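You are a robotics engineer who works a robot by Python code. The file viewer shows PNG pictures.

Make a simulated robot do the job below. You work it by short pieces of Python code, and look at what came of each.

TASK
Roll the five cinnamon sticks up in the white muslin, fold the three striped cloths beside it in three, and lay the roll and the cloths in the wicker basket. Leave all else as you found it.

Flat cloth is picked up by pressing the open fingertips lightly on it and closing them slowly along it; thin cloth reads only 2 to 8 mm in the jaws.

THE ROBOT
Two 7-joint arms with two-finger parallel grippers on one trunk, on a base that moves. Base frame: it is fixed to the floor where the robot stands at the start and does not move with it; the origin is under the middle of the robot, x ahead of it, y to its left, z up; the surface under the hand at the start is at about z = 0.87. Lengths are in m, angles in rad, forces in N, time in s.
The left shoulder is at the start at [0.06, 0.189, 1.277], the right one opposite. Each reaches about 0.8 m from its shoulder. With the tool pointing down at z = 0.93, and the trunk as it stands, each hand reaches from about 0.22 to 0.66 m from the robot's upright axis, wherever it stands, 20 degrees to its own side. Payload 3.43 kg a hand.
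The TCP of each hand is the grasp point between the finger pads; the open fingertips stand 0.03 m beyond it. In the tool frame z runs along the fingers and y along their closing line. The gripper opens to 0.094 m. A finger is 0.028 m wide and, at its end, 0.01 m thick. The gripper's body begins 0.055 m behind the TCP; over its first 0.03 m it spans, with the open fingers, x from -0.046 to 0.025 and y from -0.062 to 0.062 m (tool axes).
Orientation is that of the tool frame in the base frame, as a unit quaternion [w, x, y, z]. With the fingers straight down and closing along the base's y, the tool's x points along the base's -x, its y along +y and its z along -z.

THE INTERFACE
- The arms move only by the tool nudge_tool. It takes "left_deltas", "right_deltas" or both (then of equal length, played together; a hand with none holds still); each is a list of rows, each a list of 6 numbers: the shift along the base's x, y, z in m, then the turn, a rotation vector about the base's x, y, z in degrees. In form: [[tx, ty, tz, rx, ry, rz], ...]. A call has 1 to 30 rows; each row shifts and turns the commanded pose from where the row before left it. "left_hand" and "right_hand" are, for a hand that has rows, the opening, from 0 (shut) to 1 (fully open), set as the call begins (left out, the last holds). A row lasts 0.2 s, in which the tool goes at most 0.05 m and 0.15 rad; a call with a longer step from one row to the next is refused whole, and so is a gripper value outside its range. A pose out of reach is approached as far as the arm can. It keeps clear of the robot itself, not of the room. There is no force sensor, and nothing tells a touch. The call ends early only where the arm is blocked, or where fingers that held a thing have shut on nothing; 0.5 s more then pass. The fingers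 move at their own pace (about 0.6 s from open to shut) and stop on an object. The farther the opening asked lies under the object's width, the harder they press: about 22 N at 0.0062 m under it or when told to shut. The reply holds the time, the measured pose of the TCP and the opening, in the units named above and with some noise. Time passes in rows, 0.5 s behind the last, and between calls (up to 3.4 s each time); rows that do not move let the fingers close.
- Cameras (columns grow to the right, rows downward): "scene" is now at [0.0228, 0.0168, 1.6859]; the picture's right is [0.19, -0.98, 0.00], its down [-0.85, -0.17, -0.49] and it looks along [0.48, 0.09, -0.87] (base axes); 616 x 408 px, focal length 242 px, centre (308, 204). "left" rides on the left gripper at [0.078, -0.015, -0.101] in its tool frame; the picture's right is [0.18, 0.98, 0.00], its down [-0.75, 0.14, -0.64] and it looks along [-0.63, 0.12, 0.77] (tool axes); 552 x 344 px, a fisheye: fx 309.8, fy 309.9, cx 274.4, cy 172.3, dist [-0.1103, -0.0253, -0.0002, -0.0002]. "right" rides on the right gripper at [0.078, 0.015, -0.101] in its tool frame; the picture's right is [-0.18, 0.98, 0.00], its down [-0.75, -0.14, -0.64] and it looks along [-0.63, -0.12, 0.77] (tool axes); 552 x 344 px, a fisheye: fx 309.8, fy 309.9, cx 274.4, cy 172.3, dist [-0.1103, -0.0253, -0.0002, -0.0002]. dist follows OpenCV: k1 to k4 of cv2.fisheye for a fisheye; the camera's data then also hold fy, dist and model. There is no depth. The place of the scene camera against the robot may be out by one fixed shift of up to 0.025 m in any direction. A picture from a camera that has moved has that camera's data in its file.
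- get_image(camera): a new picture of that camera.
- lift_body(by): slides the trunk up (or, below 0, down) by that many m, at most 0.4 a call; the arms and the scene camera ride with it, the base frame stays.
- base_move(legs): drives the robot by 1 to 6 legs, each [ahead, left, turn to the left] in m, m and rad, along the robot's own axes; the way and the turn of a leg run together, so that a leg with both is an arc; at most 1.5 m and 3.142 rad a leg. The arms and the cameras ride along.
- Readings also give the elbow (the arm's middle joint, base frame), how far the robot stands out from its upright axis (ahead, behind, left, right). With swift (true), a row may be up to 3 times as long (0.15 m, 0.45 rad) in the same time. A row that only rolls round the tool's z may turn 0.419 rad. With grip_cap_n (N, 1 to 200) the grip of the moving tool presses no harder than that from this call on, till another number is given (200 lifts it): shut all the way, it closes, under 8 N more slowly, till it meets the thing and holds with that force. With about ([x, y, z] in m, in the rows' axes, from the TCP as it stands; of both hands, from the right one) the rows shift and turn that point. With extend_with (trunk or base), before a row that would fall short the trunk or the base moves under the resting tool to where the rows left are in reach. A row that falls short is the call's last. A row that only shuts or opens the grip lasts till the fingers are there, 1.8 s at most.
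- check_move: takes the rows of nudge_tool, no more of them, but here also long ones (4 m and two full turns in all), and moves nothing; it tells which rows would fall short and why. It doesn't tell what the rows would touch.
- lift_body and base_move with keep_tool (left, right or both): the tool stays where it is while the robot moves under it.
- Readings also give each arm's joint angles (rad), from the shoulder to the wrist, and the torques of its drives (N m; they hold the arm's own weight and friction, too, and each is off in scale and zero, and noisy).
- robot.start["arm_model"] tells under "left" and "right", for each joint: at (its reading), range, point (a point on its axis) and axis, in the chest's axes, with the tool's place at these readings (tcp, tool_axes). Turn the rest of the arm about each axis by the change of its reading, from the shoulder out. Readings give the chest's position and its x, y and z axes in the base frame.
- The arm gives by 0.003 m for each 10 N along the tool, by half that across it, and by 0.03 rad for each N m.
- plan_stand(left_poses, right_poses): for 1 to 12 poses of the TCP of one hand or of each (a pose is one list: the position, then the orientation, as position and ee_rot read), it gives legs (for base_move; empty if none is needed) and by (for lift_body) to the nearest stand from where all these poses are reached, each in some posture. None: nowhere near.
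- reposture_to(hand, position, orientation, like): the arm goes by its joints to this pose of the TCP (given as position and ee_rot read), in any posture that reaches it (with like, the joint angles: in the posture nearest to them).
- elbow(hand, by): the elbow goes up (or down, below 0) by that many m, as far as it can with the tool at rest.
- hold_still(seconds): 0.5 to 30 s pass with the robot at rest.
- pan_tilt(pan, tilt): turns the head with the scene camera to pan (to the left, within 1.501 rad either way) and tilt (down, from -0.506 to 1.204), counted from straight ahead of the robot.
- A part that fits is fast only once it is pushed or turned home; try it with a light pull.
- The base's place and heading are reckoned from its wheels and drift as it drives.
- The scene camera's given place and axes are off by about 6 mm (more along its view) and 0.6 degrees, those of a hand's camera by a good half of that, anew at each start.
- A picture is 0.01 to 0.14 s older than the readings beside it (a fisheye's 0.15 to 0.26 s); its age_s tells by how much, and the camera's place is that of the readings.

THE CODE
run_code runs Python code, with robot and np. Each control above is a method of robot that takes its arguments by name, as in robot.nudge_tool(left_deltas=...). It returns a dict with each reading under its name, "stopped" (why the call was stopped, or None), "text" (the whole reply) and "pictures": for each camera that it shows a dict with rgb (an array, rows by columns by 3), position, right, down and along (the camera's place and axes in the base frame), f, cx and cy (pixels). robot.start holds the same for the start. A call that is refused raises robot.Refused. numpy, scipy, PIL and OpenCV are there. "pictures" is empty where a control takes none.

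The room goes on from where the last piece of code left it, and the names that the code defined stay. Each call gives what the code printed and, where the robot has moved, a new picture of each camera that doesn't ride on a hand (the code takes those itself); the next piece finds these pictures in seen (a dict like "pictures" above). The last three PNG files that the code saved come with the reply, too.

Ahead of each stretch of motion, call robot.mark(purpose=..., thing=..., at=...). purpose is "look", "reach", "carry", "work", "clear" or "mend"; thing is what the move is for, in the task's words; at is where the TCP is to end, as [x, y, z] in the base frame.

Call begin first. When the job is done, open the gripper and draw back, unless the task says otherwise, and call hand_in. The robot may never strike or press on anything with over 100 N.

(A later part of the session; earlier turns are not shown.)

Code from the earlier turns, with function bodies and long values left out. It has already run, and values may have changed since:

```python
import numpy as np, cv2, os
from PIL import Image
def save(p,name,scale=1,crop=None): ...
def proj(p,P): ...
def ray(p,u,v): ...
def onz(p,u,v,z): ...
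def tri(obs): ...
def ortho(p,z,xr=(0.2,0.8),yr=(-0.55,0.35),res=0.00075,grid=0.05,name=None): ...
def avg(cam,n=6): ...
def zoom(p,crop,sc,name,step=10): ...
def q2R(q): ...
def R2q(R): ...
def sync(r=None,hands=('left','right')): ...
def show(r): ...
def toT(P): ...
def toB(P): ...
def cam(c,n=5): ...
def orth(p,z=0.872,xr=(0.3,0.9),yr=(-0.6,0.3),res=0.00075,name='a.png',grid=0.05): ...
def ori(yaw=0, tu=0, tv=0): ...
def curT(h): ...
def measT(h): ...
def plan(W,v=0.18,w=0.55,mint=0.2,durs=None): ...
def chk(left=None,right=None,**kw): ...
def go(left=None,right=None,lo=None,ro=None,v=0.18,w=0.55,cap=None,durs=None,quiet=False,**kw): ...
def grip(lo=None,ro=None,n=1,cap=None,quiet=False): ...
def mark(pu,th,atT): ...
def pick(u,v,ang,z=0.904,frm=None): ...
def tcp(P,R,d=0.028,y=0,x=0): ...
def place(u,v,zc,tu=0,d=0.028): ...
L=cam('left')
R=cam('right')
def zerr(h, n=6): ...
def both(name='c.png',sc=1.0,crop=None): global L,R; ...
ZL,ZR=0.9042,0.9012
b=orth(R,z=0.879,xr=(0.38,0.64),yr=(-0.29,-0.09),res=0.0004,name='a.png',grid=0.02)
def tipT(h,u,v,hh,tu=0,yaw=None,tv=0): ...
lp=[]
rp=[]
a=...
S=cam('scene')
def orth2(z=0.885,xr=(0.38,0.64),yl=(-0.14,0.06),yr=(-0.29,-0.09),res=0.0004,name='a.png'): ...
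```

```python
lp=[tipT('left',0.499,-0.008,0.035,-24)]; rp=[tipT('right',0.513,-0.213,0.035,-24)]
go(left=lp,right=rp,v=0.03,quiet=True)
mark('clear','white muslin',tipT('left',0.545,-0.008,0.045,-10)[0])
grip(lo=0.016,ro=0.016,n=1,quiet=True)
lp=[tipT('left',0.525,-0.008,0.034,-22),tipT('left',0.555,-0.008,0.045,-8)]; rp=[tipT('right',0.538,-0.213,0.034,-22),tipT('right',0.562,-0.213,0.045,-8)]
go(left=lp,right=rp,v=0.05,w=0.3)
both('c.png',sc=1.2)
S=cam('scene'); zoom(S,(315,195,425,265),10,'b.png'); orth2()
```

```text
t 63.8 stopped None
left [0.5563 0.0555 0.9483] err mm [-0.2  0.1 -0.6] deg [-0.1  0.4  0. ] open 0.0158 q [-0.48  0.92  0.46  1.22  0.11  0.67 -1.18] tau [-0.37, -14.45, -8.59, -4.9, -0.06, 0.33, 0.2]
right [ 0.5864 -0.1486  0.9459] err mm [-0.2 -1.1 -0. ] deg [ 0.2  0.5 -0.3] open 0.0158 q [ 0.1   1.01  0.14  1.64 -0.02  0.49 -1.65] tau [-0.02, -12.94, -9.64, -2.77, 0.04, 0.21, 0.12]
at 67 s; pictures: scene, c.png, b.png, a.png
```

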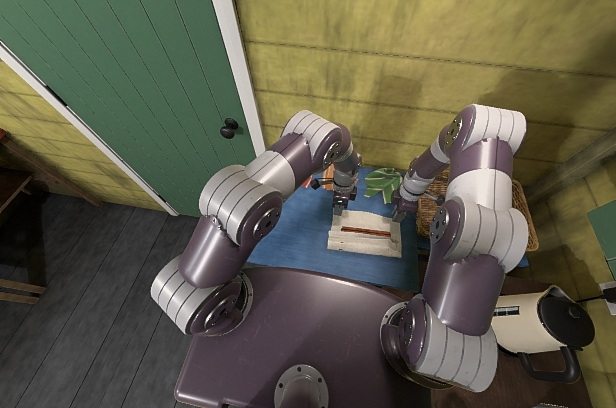

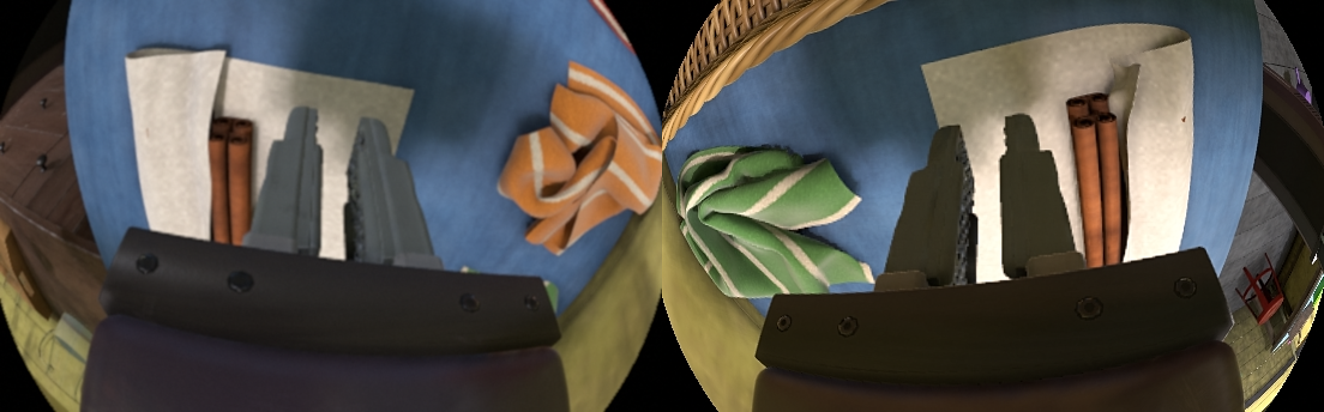

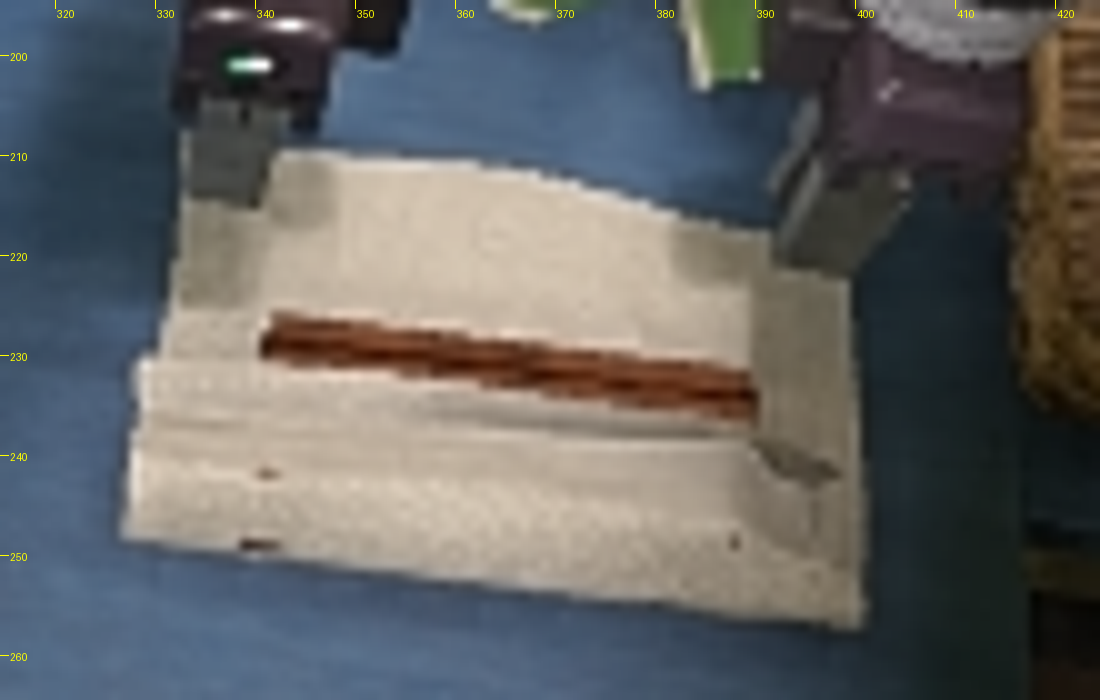

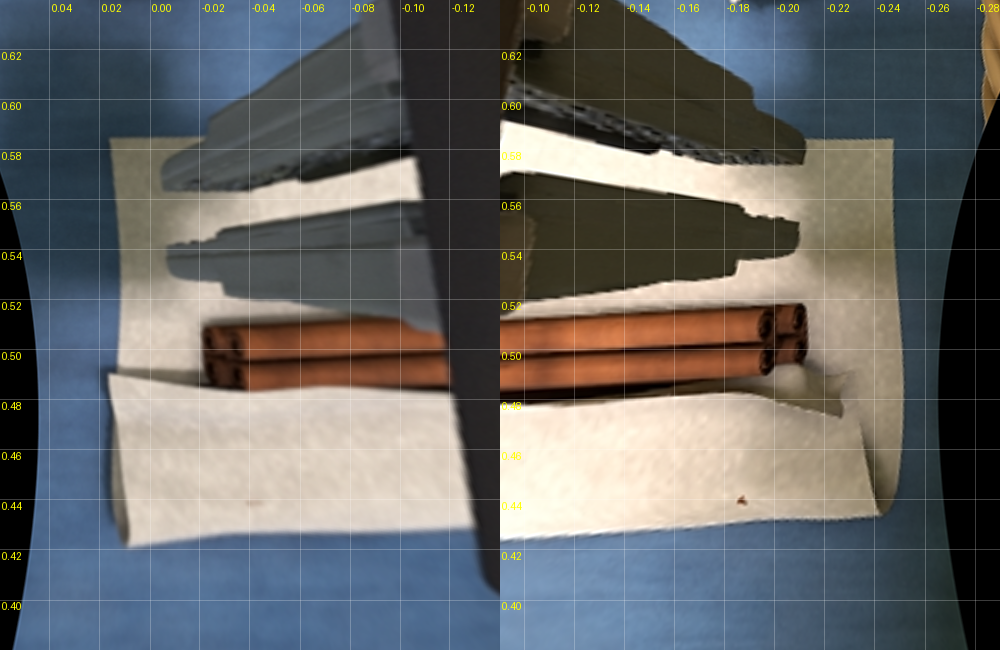

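```python
L=cam('left',8);R=cam('right',8)
def enh(p,crop,sc):
    a=np.array(Image.fromarray(p['rgb']).crop(crop).resize(((crop[2]-crop[0])*sc,(crop[3]-crop[1])*sc),Image.BICUBIC))
    lab=cv2.cvtColor(a,cv2.COLOR_RGB2LAB); lab[...,0]=cv2.createCLAHE(3.0,(3,3)).apply(lab[...,0]); return cv2.cvtColor(lab,cv2.COLOR_LAB2RGB)
Image.fromarray(enh(L,(90,25,240,215),6)).save('a.png'); Image.fromarray(enh(R,(310,10,460,225),5)).save('b.png')
S=cam('scene',10); Image.fromarray(enh(S,(320,205,410,262),13)).save('c.png')
```

```text
at 77 s; pictures: a.png, b.png, c.png
```

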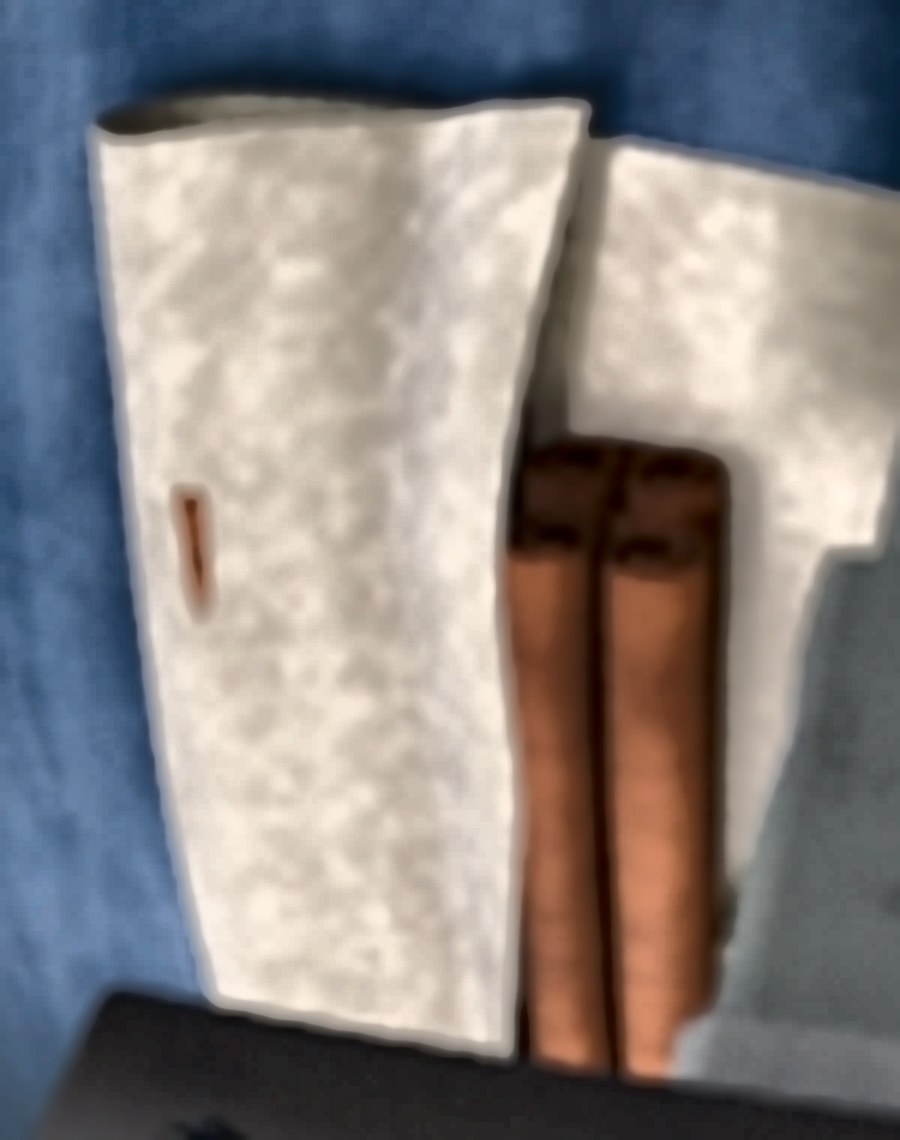

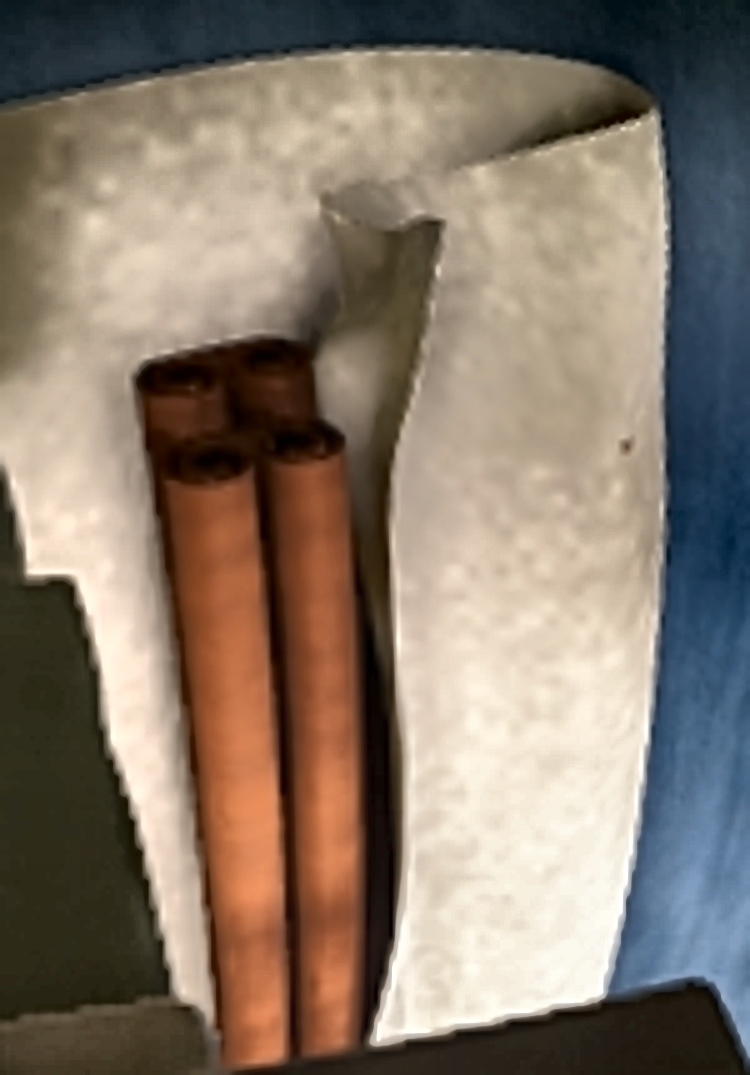

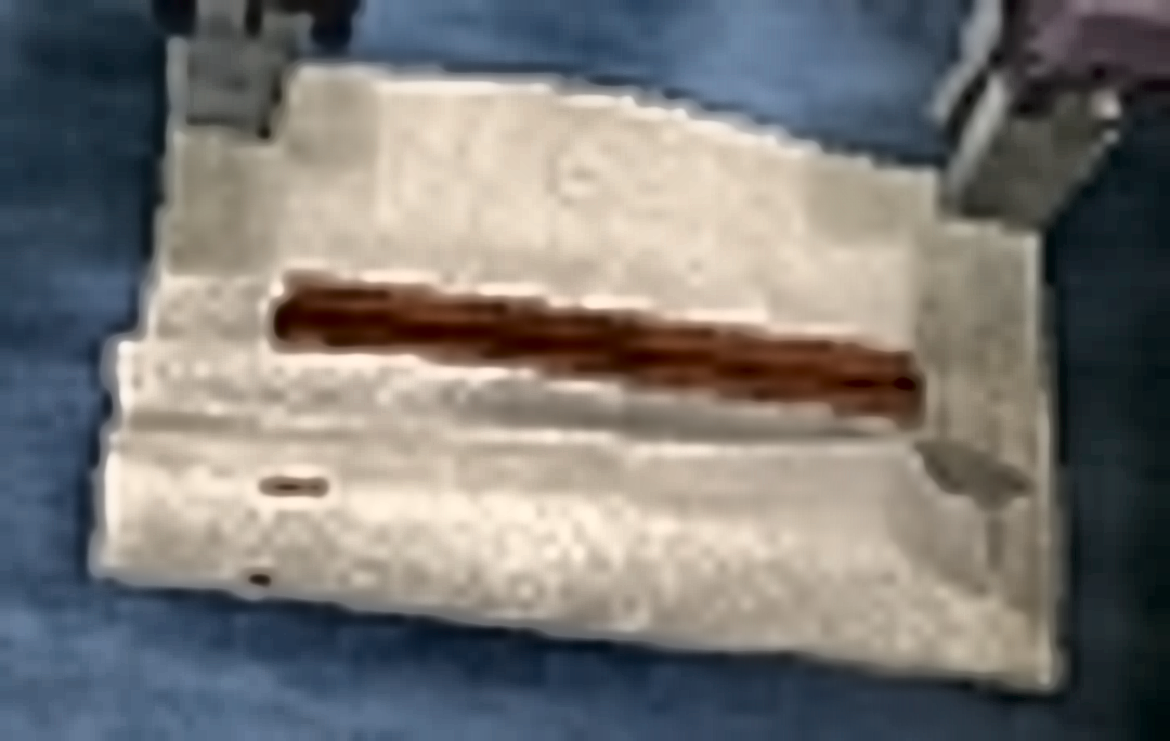

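```python
from scipy.optimize import least_squares
Sraw=dict(S)
def sp(x,y): return (320+x/13-0.5,205+y/13-0.5)
def lpx(x,y): return (90+x/6-0.5,25+y/6-0.5)
def rpx(x,y): return (310+x/5-0.5,10+y/5-0.5)
print('left flap corner',tri([(L,*lpx(585,103)),(S,*sp(112,342))]))
print('left fold',tri([(L,*lpx(95,128)),(S,*sp(98,575))]))
print('left far column top end',tri([(L,*lpx(610,560)),(S,*sp(280,318))]), onz(L,*lpx(610,560),0.899))
print('left spot',tri([(L,*lpx(188,495)),(S,*sp(262,486))]))
print('right curl tip',tri([(R,*rpx(441,220)),(S,*sp(1025,487))]))
print('right fold',tri([(R,*rpx(660,112)),(S,*sp(1052,685))]))
print('right far column top end',tri([(R,*rpx(255,465)),(S,*sp(918,385))]), onz(R,*rpx(255,465),0.896))
print('far corners',onz(L,414/1.2,89/1.2,0.874),onz(R,(922-662)/1.2,66/1.2,0.871))
print('scene: far corners',onz(S,*sp(170,40),0.873),onz(S,*sp(1040,235),0.873))
for z in (0.88,0.89,0.90,0.91):
    print(z,'Lcorner',onz(L,*lpx(585,103),z).round(3),'Ledge',onz(L,*lpx(505,560),z).round(3),onz(L,*lpx(512,1050),z).round(3),'R tip',onz(R,*rpx(441,220),z).round(3),'R crease',onz(R,*rpx(322,197),z).round(3),'Redge',onz(R,*rpx(392,520),z).round(3),onz(R,*rpx(372,1040),z).round(3))
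print(L['position'],R['position'],S['position'])
```

```text
left flap corner (array([0.48518339, 0.01151655, 0.87249732]), array([0.0014, 0.0014]))
left fold (array([0.41615215, 0.00592016, 0.87679109]), array([0.0016, 0.0016]))
left far column top end (array([ 0.49645678, -0.03508689,  0.88526822]), array([0.0012, 0.0012])) [ 0.50204921 -0.02741083  0.899     ]
left spot (array([ 0.44301227, -0.03419972,  0.8926962 ]), array([0.0004, 0.0004]))
right curl tip (array([ 0.47969927, -0.23208619,  0.89399933]), array([0.0011, 0.0011]))
right fold (array([ 0.43128706, -0.24273524,  0.88112447]), array([0.0015, 0.0015]))
right far column top end (array([ 0.50587977, -0.20321909,  0.89286032]), array([0.0027, 0.0027])) [ 0.50884433 -0.20295128  0.896     ]
far corners [0.58642013 0.01305605 0.874     ] [ 0.58518854 -0.24339041  0.871     ]
scene: far corners [0.58352853 0.0070562  0.873     ] [ 0.56568421 -0.24375828  0.873     ]
0.88 Lcorner [0.488 0.015 0.88 ] Ledge [ 0.481 -0.043  0.88 ] [ 0.481 -0.125  0.88 ] R tip [ 0.472 -0.226  0.88 ] R crease [ 0.49  -0.231  0.88 ] Redge [ 0.482 -0.181  0.88 ] [ 0.479 -0.068  0.88 ]
0.89 Lcorner [0.492 0.019 0.89 ] Ledge [ 0.486 -0.036  0.89 ] [ 0.485 -0.114  0.89 ] R tip [ 0.478 -0.23   0.89 ] R crease [ 0.495 -0.234  0.89 ] Redge [ 0.487 -0.187  0.89 ] [ 0.484 -0.082  0.89 ]
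0.9 Lcorner [0.496 0.022 0.9  ] Ledge [ 0.49  -0.029  0.9  ] [ 0.49  -0.102  0.9  ] R tip [ 0.484 -0.233  0.9  ] R crease [ 0.499 -0.238  0.9  ] Redge [ 0.492 -0.194  0.9  ] [ 0.49  -0.095  0.9  ]
0.91 Lcorner [0.5   0.025 0.91 ] Ledge [ 0.495 -0.023  0.91 ] [ 0.494 -0.091  0.91 ] R tip [ 0.489 -0.237  0.91 ] R crease [ 0.504 -0.241  0.91 ] Redge [ 0.497 -0.2    0.91 ] [ 0.495 -0.108  0.91 ]
[0.55816504 0.07046689 1.051     ] [ 0.56754704 -0.29152209  1.0484    ] [0.13094434 0.0176904  1.6846    ]
at 77 s; pictures: none, as the robot has not moved
```

```python
mark('mend','white muslin',tipT('left',0.585,-0.008,-0.001)[0])
go(left=[tipT('left',0.563,-0.008,0.012),tipT('left',0.563,-0.008,-0.001)],right=[tipT('right',0.563,-0.213,0.012),tipT('right',0.563,-0.213,-0.001)],v=[0.08,0.03],quiet=True)
print(zerr('left',2),zerr('right',2))
go(left=[tipT('left',0.585,-0.008,-0.001)],right=[tipT('right',0.585,-0.213,-0.001)],v=0.025,quiet=True)
mark('mend','white muslin, flap',tipT('left',0.502,-0.002,0.003)[0])
go(left=[tipT('left',0.583,-0.006,0.02),tipT('left',0.55,-0.002,0.042),tipT('left',0.505,-0.002,0.042)],right=[tipT('right',0.583,-0.217,0.02),tipT('right',0.55,-0.225,0.042),tipT('right',0.508,-0.225,0.042)],v=0.1,lo=None,ro=None)
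both('c.png',sc=2.0,crop=(110,20,440,260))
orth2(xr=(0.40,0.64))
```

```text
[-0.2 -0.6  2.1] [1.8 0.4 1.4]
t 82.9 stopped None
left [0.5007 0.0548 0.9461] err mm [-1.3 -0.4 -0.1] deg [0.2 0.  0.1] open 0.0158 q [-0.57  0.71  0.64  1.48 -0.01  0.32 -0.99] tau [0.24, -12.19, -7.61, -4.32, 0.02, 0.16, 0.13]
right [ 0.5301 -0.1671  0.9433] err mm [-0.1 -1.1  0.1] deg [-0.   0.3 -0.2] open 0.0158 q [ 0.16  0.84  0.31  1.91 -0.01  0.09 -1.72] tau [1.0, -10.72, -8.76, -1.48, -0.06, 0.03, 0.2]
at 83 s; pictures: scene, c.png, a.png
```

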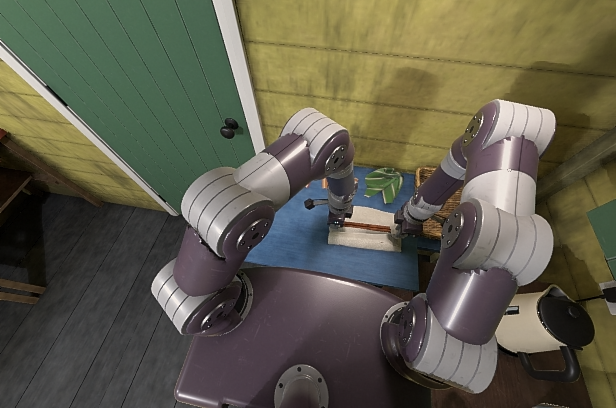

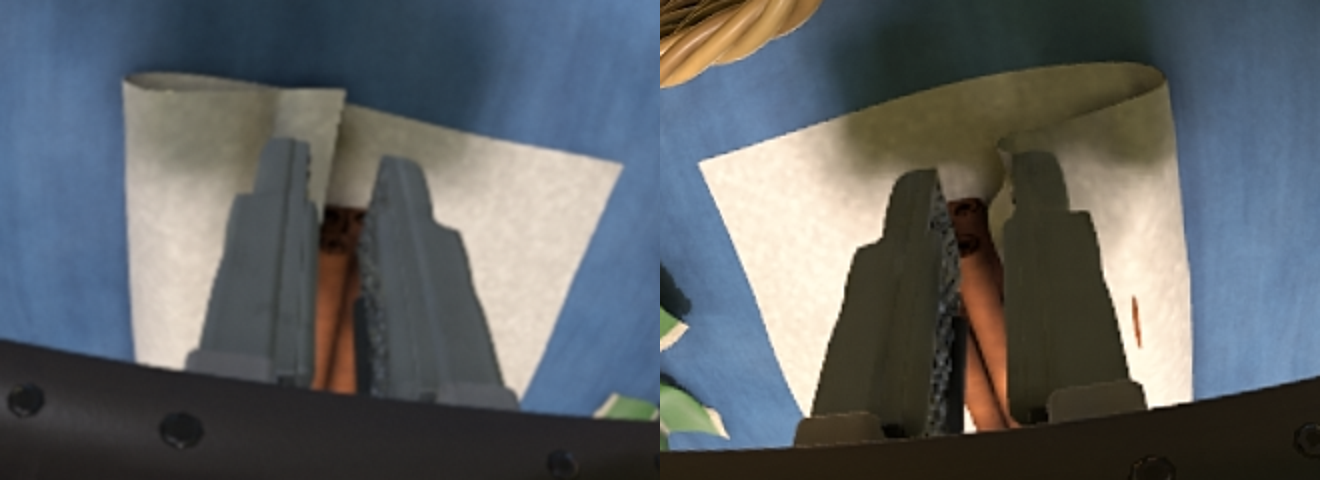

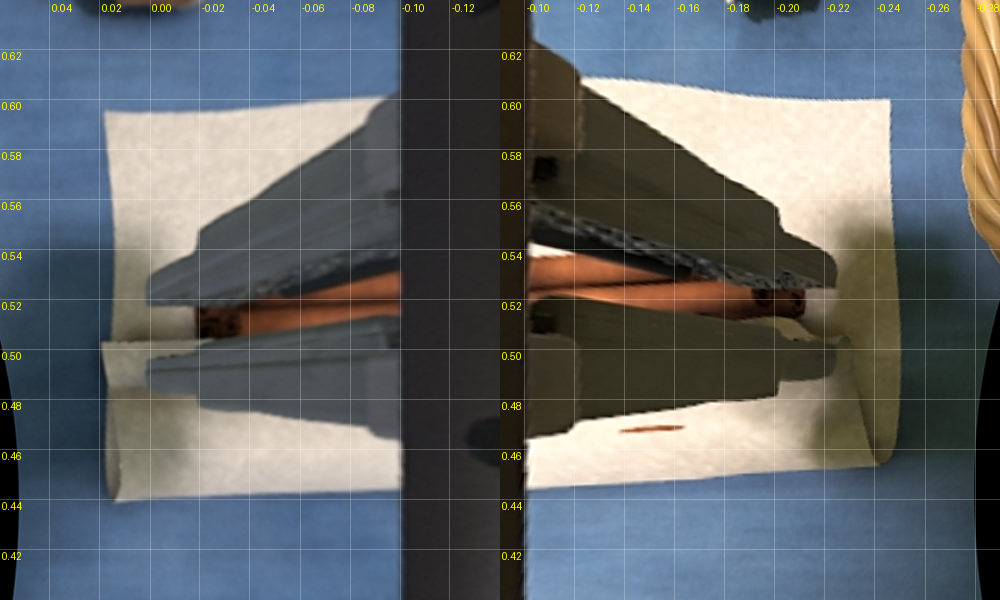

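```python
go(left=[tipT('left',0.495,0.0,0.025),tipT('left',0.495,0.0,0.003)],right=[tipT('right',0.500,-0.227,0.028),tipT('right',0.500,-0.227,0.005)],lo=0.034,ro=0.036,v=[0.04,0.04],quiet=True)
both('a.png',sc=2.0,crop=(110,20,440,260))
grip(lo=0,ro=0,cap=6,n=1)
both('c.png',sc=2.0,crop=(110,20,440,260))
```

```text
t 87.3 stopped None
left [0.4913 0.0557 0.9076] err mm [-0.5 -0.3  0.4] deg [ 0.1 -0.1  0.1] open 0.002 q [-0.58  0.8   0.67  1.43 -0.01  0.24 -0.98] tau [0.04, -12.74, -6.88, -3.57, -0.1, 0.13, 0.18]
right [ 0.5224 -0.1702  0.9058] err mm [-0.1 -1.3 -0.4] deg [ 0.1  0.2 -0.2] open 0.0016 q [ 0.17  0.93  0.35  1.85  0.01  0.01 -1.75] tau [0.31, -11.3, -8.14, -0.68, 0.04, 0.01, 0.11]
at 87 s; pictures: scene, a.png, c.png
```

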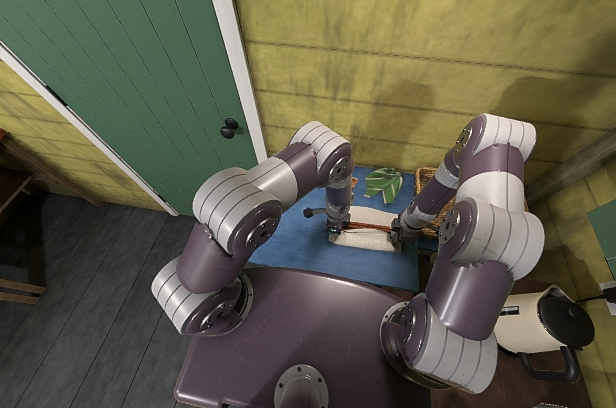

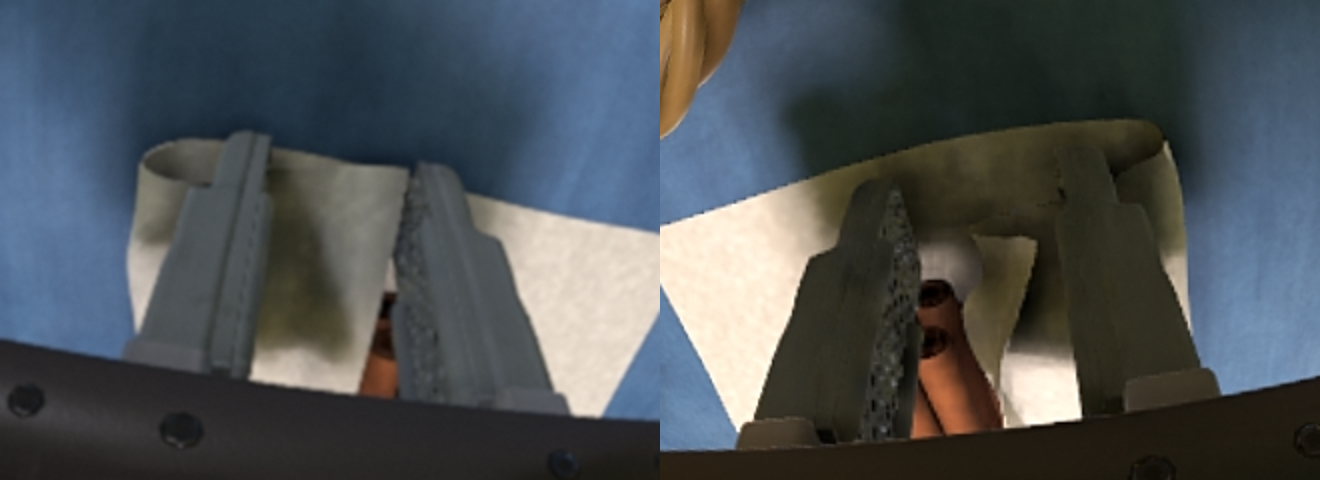

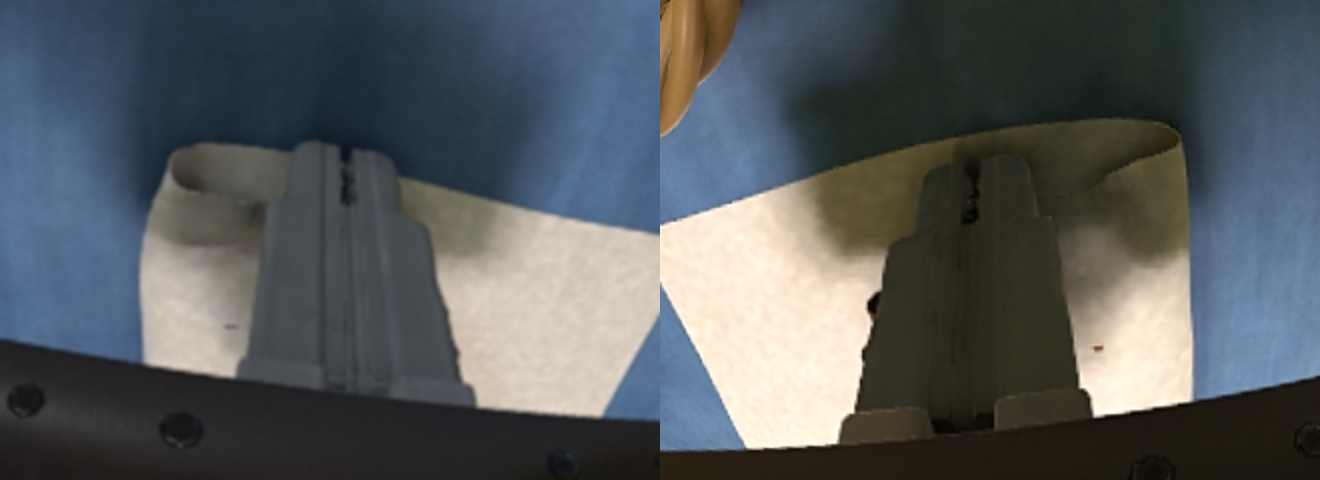

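```python
mark('mend','white muslin, flap',tipT('left',0.385,-0.004,0.008)[0])
go(left=[tipT('left',0.490,-0.002,0.03),tipT('left',0.455,-0.002,0.055),tipT('left',0.41,-0.002,0.04),tipT('left',0.388,-0.002,0.012)],
   right=[tipT('right',0.495,-0.225,0.03),tipT('right',0.461,-0.225,0.055),tipT('right',0.415,-0.225,0.04),tipT('right',0.393,-0.225,0.012)],lo=0,ro=0,cap=15,v=0.06)
both('c.png',sc=2.0,crop=(110,20,440,260)); both('b.png',sc=1.2)
S=cam('scene'); orth(S,z=0.876,xr=(0.33,0.63),yr=(-0.28,0.05),res=0.0005,name='a.png')
```

```text
t 90.5 stopped None
left [0.3852 0.0415 0.916 ] err mm [-0.5 -0.4 -0.2] deg [-0.3  0.3  0.1] open 0.0018 q [-0.78  0.56  0.91  1.62  0.18  0.04 -0.96] tau [0.16, -10.56, -5.91, -2.76, -0.06, 0.2, 0.13]
right [ 0.4156 -0.1801  0.9134] err mm [-0.3 -1.   0.2] deg [ 0.1  0.3 -0.2] open 0.0016 q [ 0.24  0.83  0.5   2.14 -0.   -0.33 -1.81] tau [0.52, -8.86, -5.66, 0.23, 0.05, -0.18, 0.06]
at 90 s; pictures: scene, c.png, b.png, a.png
```

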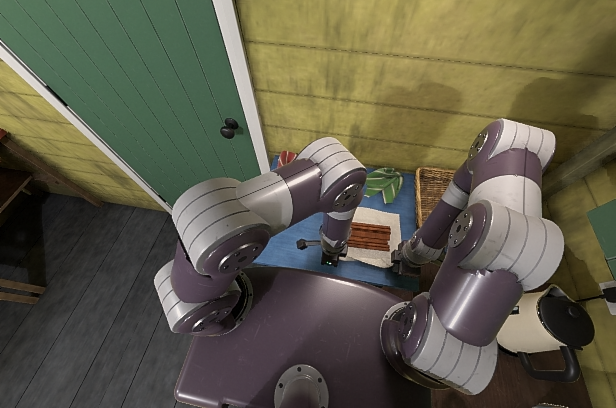

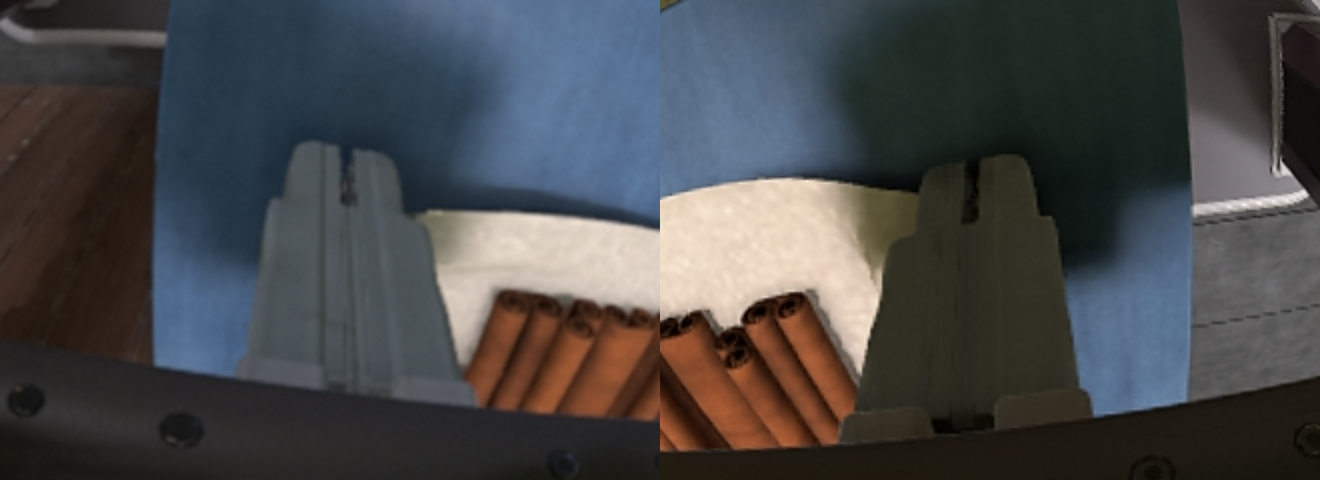

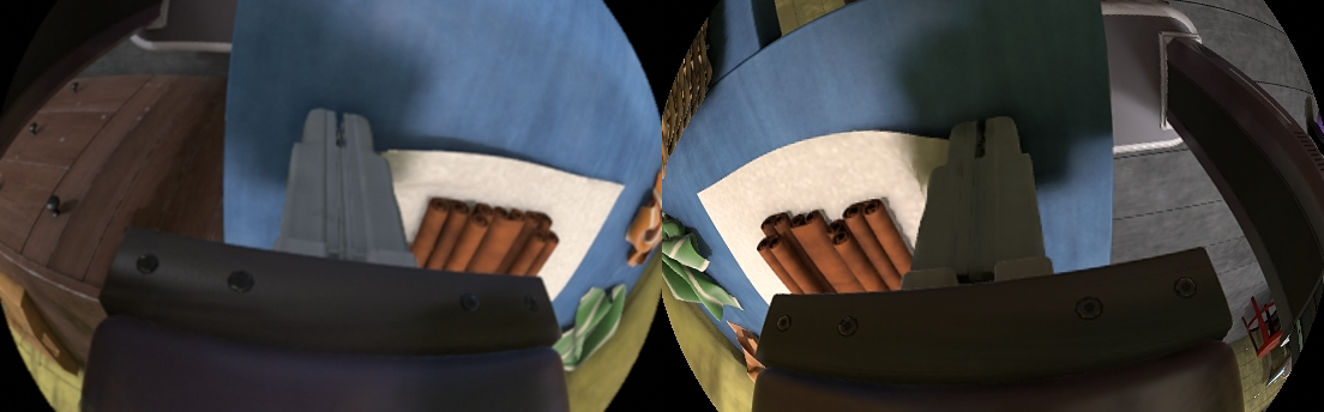

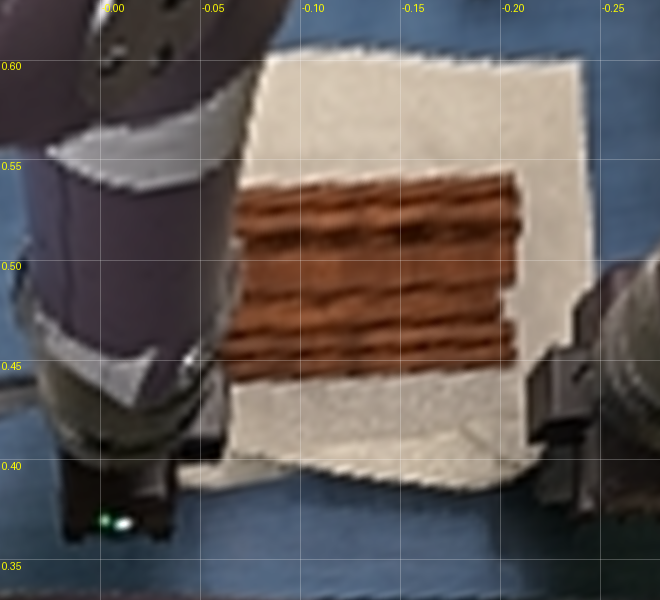

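```python
mark('mend','white muslin, flap',tipT('left',0.345,-0.002,0.02)[0])
grip(lo=0.03,ro=0.03,n=1,quiet=True)
both('a.png',sc=2.0,crop=(110,20,440,260))
S=cam('scene'); orth(S,z=0.876,xr=(0.33,0.63),yr=(-0.28,0.05),res=0.0005,name='b.png')
```

```text
at 91 s; pictures: scene, a.png, b.png
```

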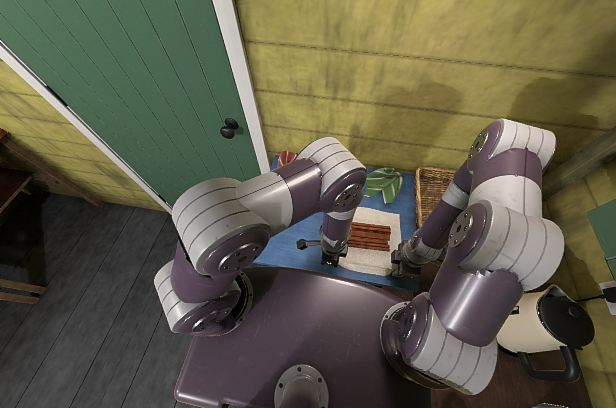

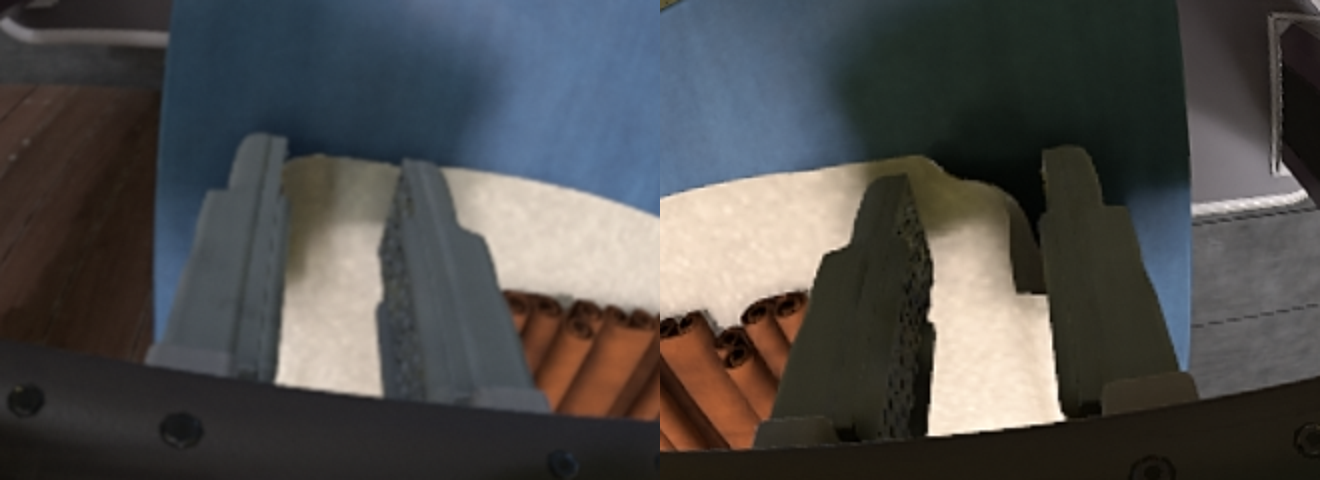

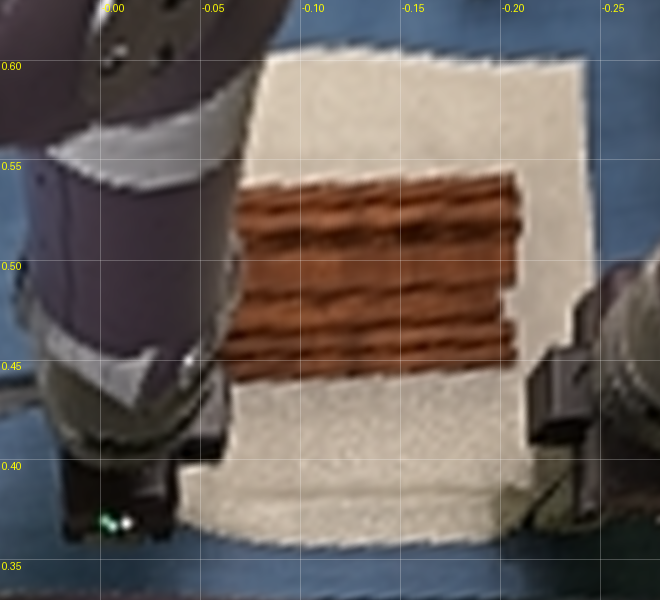

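```python
mark('mend','cinnamon stick',tipT('left',0.474,-0.114,0.014)[0])
go(left=[tipT('left',0.39,-0.004,0.04),tipT('left',0.44,-0.07,0.06),tipT('left',0.473,-0.114,0.055,yaw=-88)],right=[tipT('right',0.395,-0.228,0.04),tipT('right',0.44,-0.262,0.09),tipT('right',0.48,-0.275,0.105)],lo=0.03,ro=0.06,v=[0.1,0.15,0.12])
both('c.png',sc=1.2)
orth2(z=0.886,xr=(0.40,0.60),yl=(-0.2,0.0),yr=(-0.27,-0.07),res=0.0003)
zoom(R,(200,80,350,240),6,'b.png')
```

```text
t 93.0 stopped None
left [ 0.4823 -0.0598  0.9592] err mm [-0.6 -0.1  0. ] deg [-0.1  0.4 -0.1] open 0.0299 q [-0.82  0.8   0.54  1.32  0.01  0.48 -0.72] tau [0.11, -14.3, -7.81, -4.37, 0.01, 0.02, 0.12]
right [ 0.5081 -0.22    1.0063] err mm [ 0.1 -1.1  0.1] deg [-0.   0.5 -0.2] open 0.0598 q [ 0.32  0.69  0.18  2.12 -0.02  0.16 -1.88] tau [0.58, -9.86, -7.95, -1.65, 0.07, -0.12, 0.06]
at 93 s; pictures: scene, c.png, a.png, b.png
```

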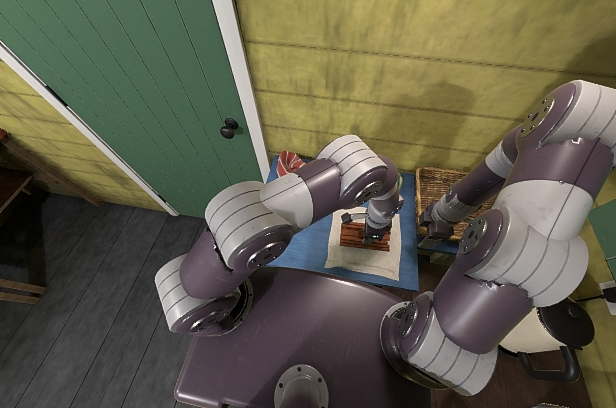

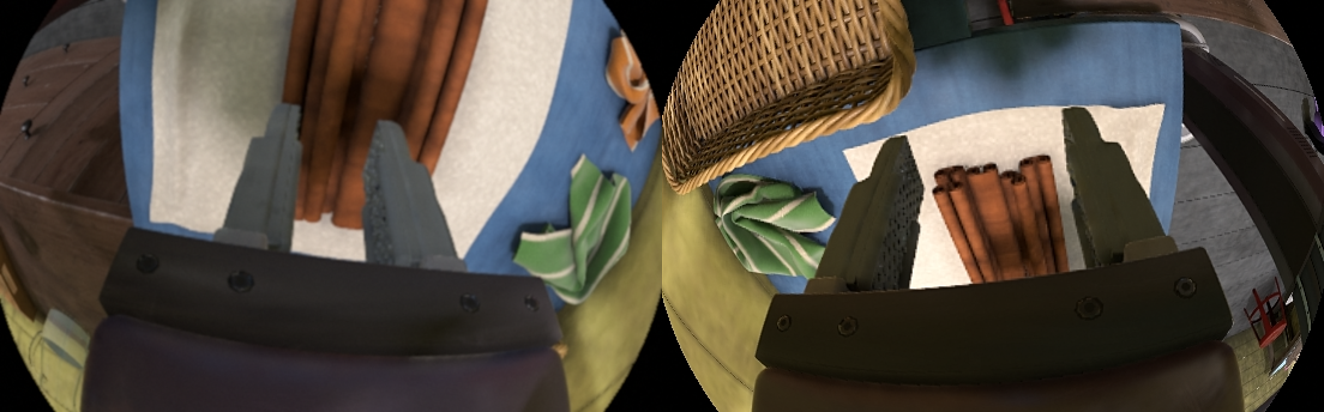

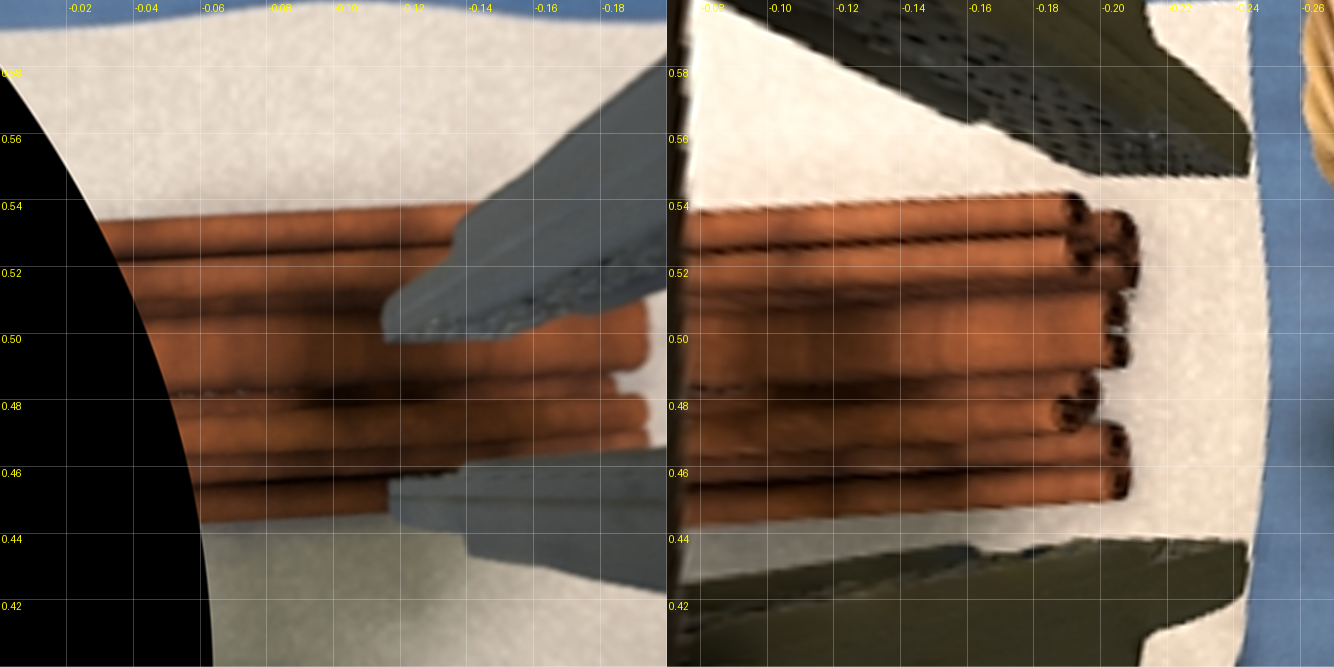

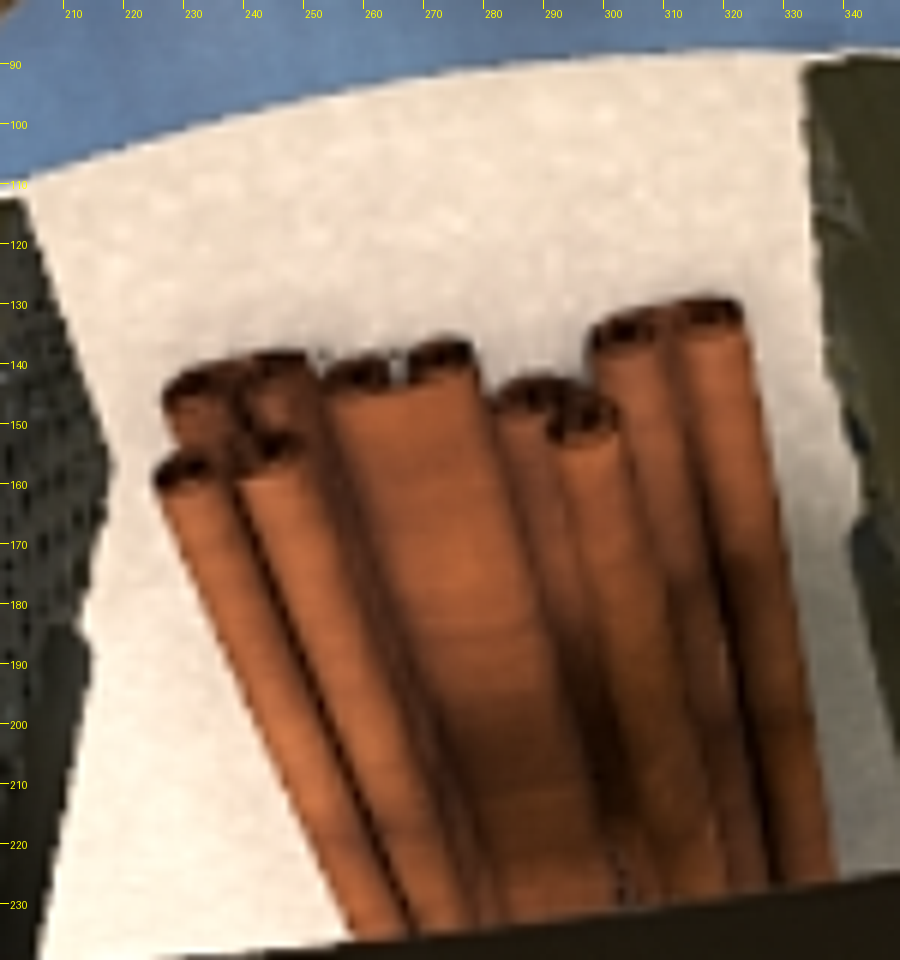

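```python
go(left=[tipT('left',0.4705,-0.112,0.025,yaw=-86.8),tipT('left',0.4705,-0.112,0.0135,yaw=-86.8)],lo=0.024,v=[0.08,0.04],quiet=True)
print(zerr('left',3))
r=grip(lo=0,cap=7,n=1)
both('c.png',sc=2.0,crop=(110,20,440,260))
chk(left=[tipT('left',0.46,-0.112,0.045,yaw=-86.8),tipT('left',0.405,-0.112,0.03,tu=15,yaw=-86.8),tipT('left',0.405,-0.112,0.012,tu=15,yaw=-86.8)])
```

```text
[-0.1 -0.4  0.3]
t 95.4 stopped None
left [ 0.4796 -0.0584  0.9177] err mm [-0.6 -0.4  0. ] deg [-0.1  0.2 -0. ] open 0.0124 q [-0.82  0.91  0.56  1.25  0.01  0.42 -0.7 ] tau [-0.17, -14.37, -7.87, -4.14, -0.03, 0.02, 0.2]
right [ 0.5084 -0.2201  1.0061] err mm [ 0.4 -1.2 -0.1] deg [-0.   0.5 -0.2] open 0.0598 q [ 0.32  0.69  0.18  2.12 -0.02  0.16 -1.88] tau [0.61, -10.06, -8.13, -1.63, 0.04, -0.04, 0.12]
CHECK: every row is in reach
at 95 s; pictures: scene, c.png
```

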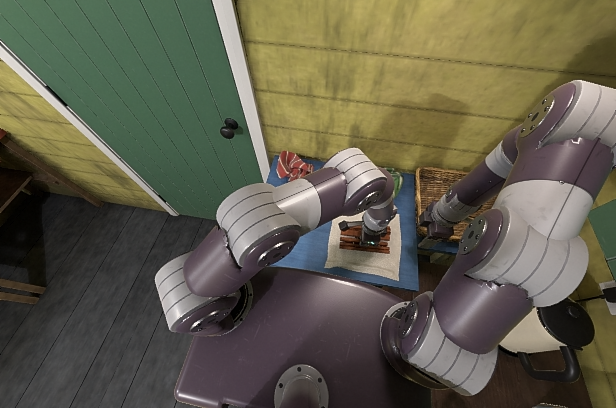

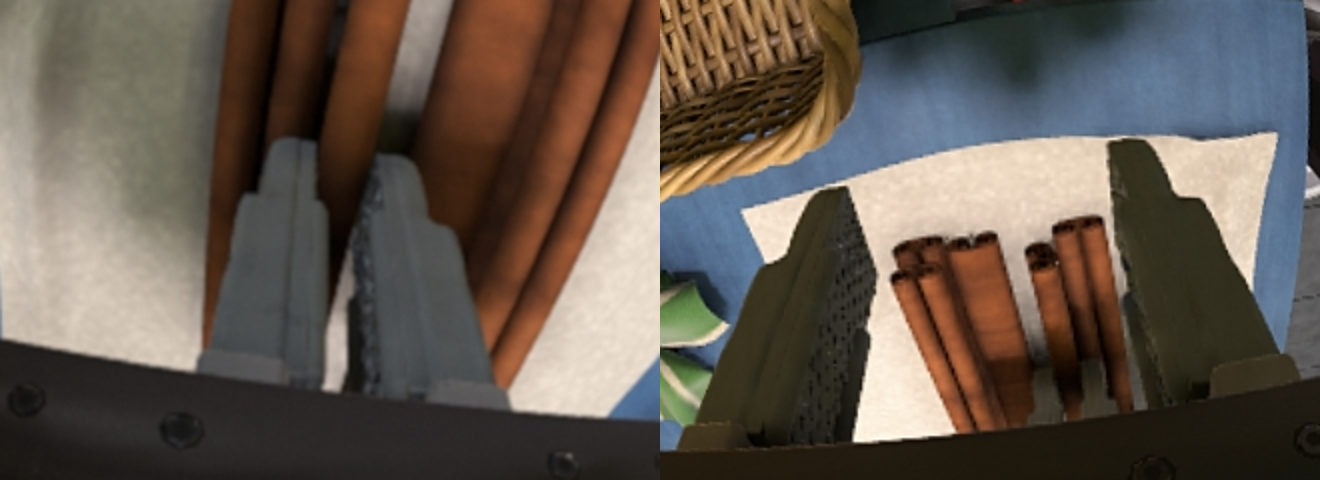

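```python
p1=[tipT('left',0.468,-0.112,0.04,yaw=-86.8),tipT('left',0.405,-0.114,0.04,tu=-25),tipT('left',0.393,-0.114,0.0165,tu=-36)]
chk(left=p1)
mark('mend','cinnamon stick',p1[-1][0])
go(left=p1,v=[0.08,0.1,0.04],w=0.5)
grip(lo=0.022,n=1,quiet=True)
go(left=[tipT('left',0.408,-0.114,0.036,tu=-33),tipT('left',0.455,-0.114,0.035,yaw=-87)],v=[0.05,0.1],w=0.6,quiet=True)
both('c.png',sc=1.2)
orth2(z=0.886,xr=(0.37,0.57),yl=(-0.22,-0.02),yr=(-0.27,-0.07),res=0.0003)
```

```text
CHECK: left hand would fall short: row 3 (row 3: joint 6 at its end (1 is at the shoulder); short by 0.009 m and 0.07 rad; another posture of the arm reaches the last pose; with extend_with the robot looks for a place from which the rows are in reach)
t 97.7 stopped None
left [ 0.4227 -0.0667  0.9264] err mm [ 1.8  0.1 11.4] deg [ 0.4 -3.3  0.2] open 0.0121 q [-0.74  1.26  0.1   1.31  0.47  0.96 -1.18] tau [0.51, -14.56, -7.48, -4.11, 0.22, 0.61, 0.1]
right [ 0.5083 -0.2201  1.0064] err mm [ 0.3 -1.2  0.2] deg [-0.   0.3 -0.2] open 0.0598 q [ 0.32  0.65  0.25  2.08 -0.02  0.16 -1.88] tau [0.41, -9.46, -8.0, -2.03, 0.06, -0.06, 0.13]
at 100 s; pictures: scene, c.png, a.png
```

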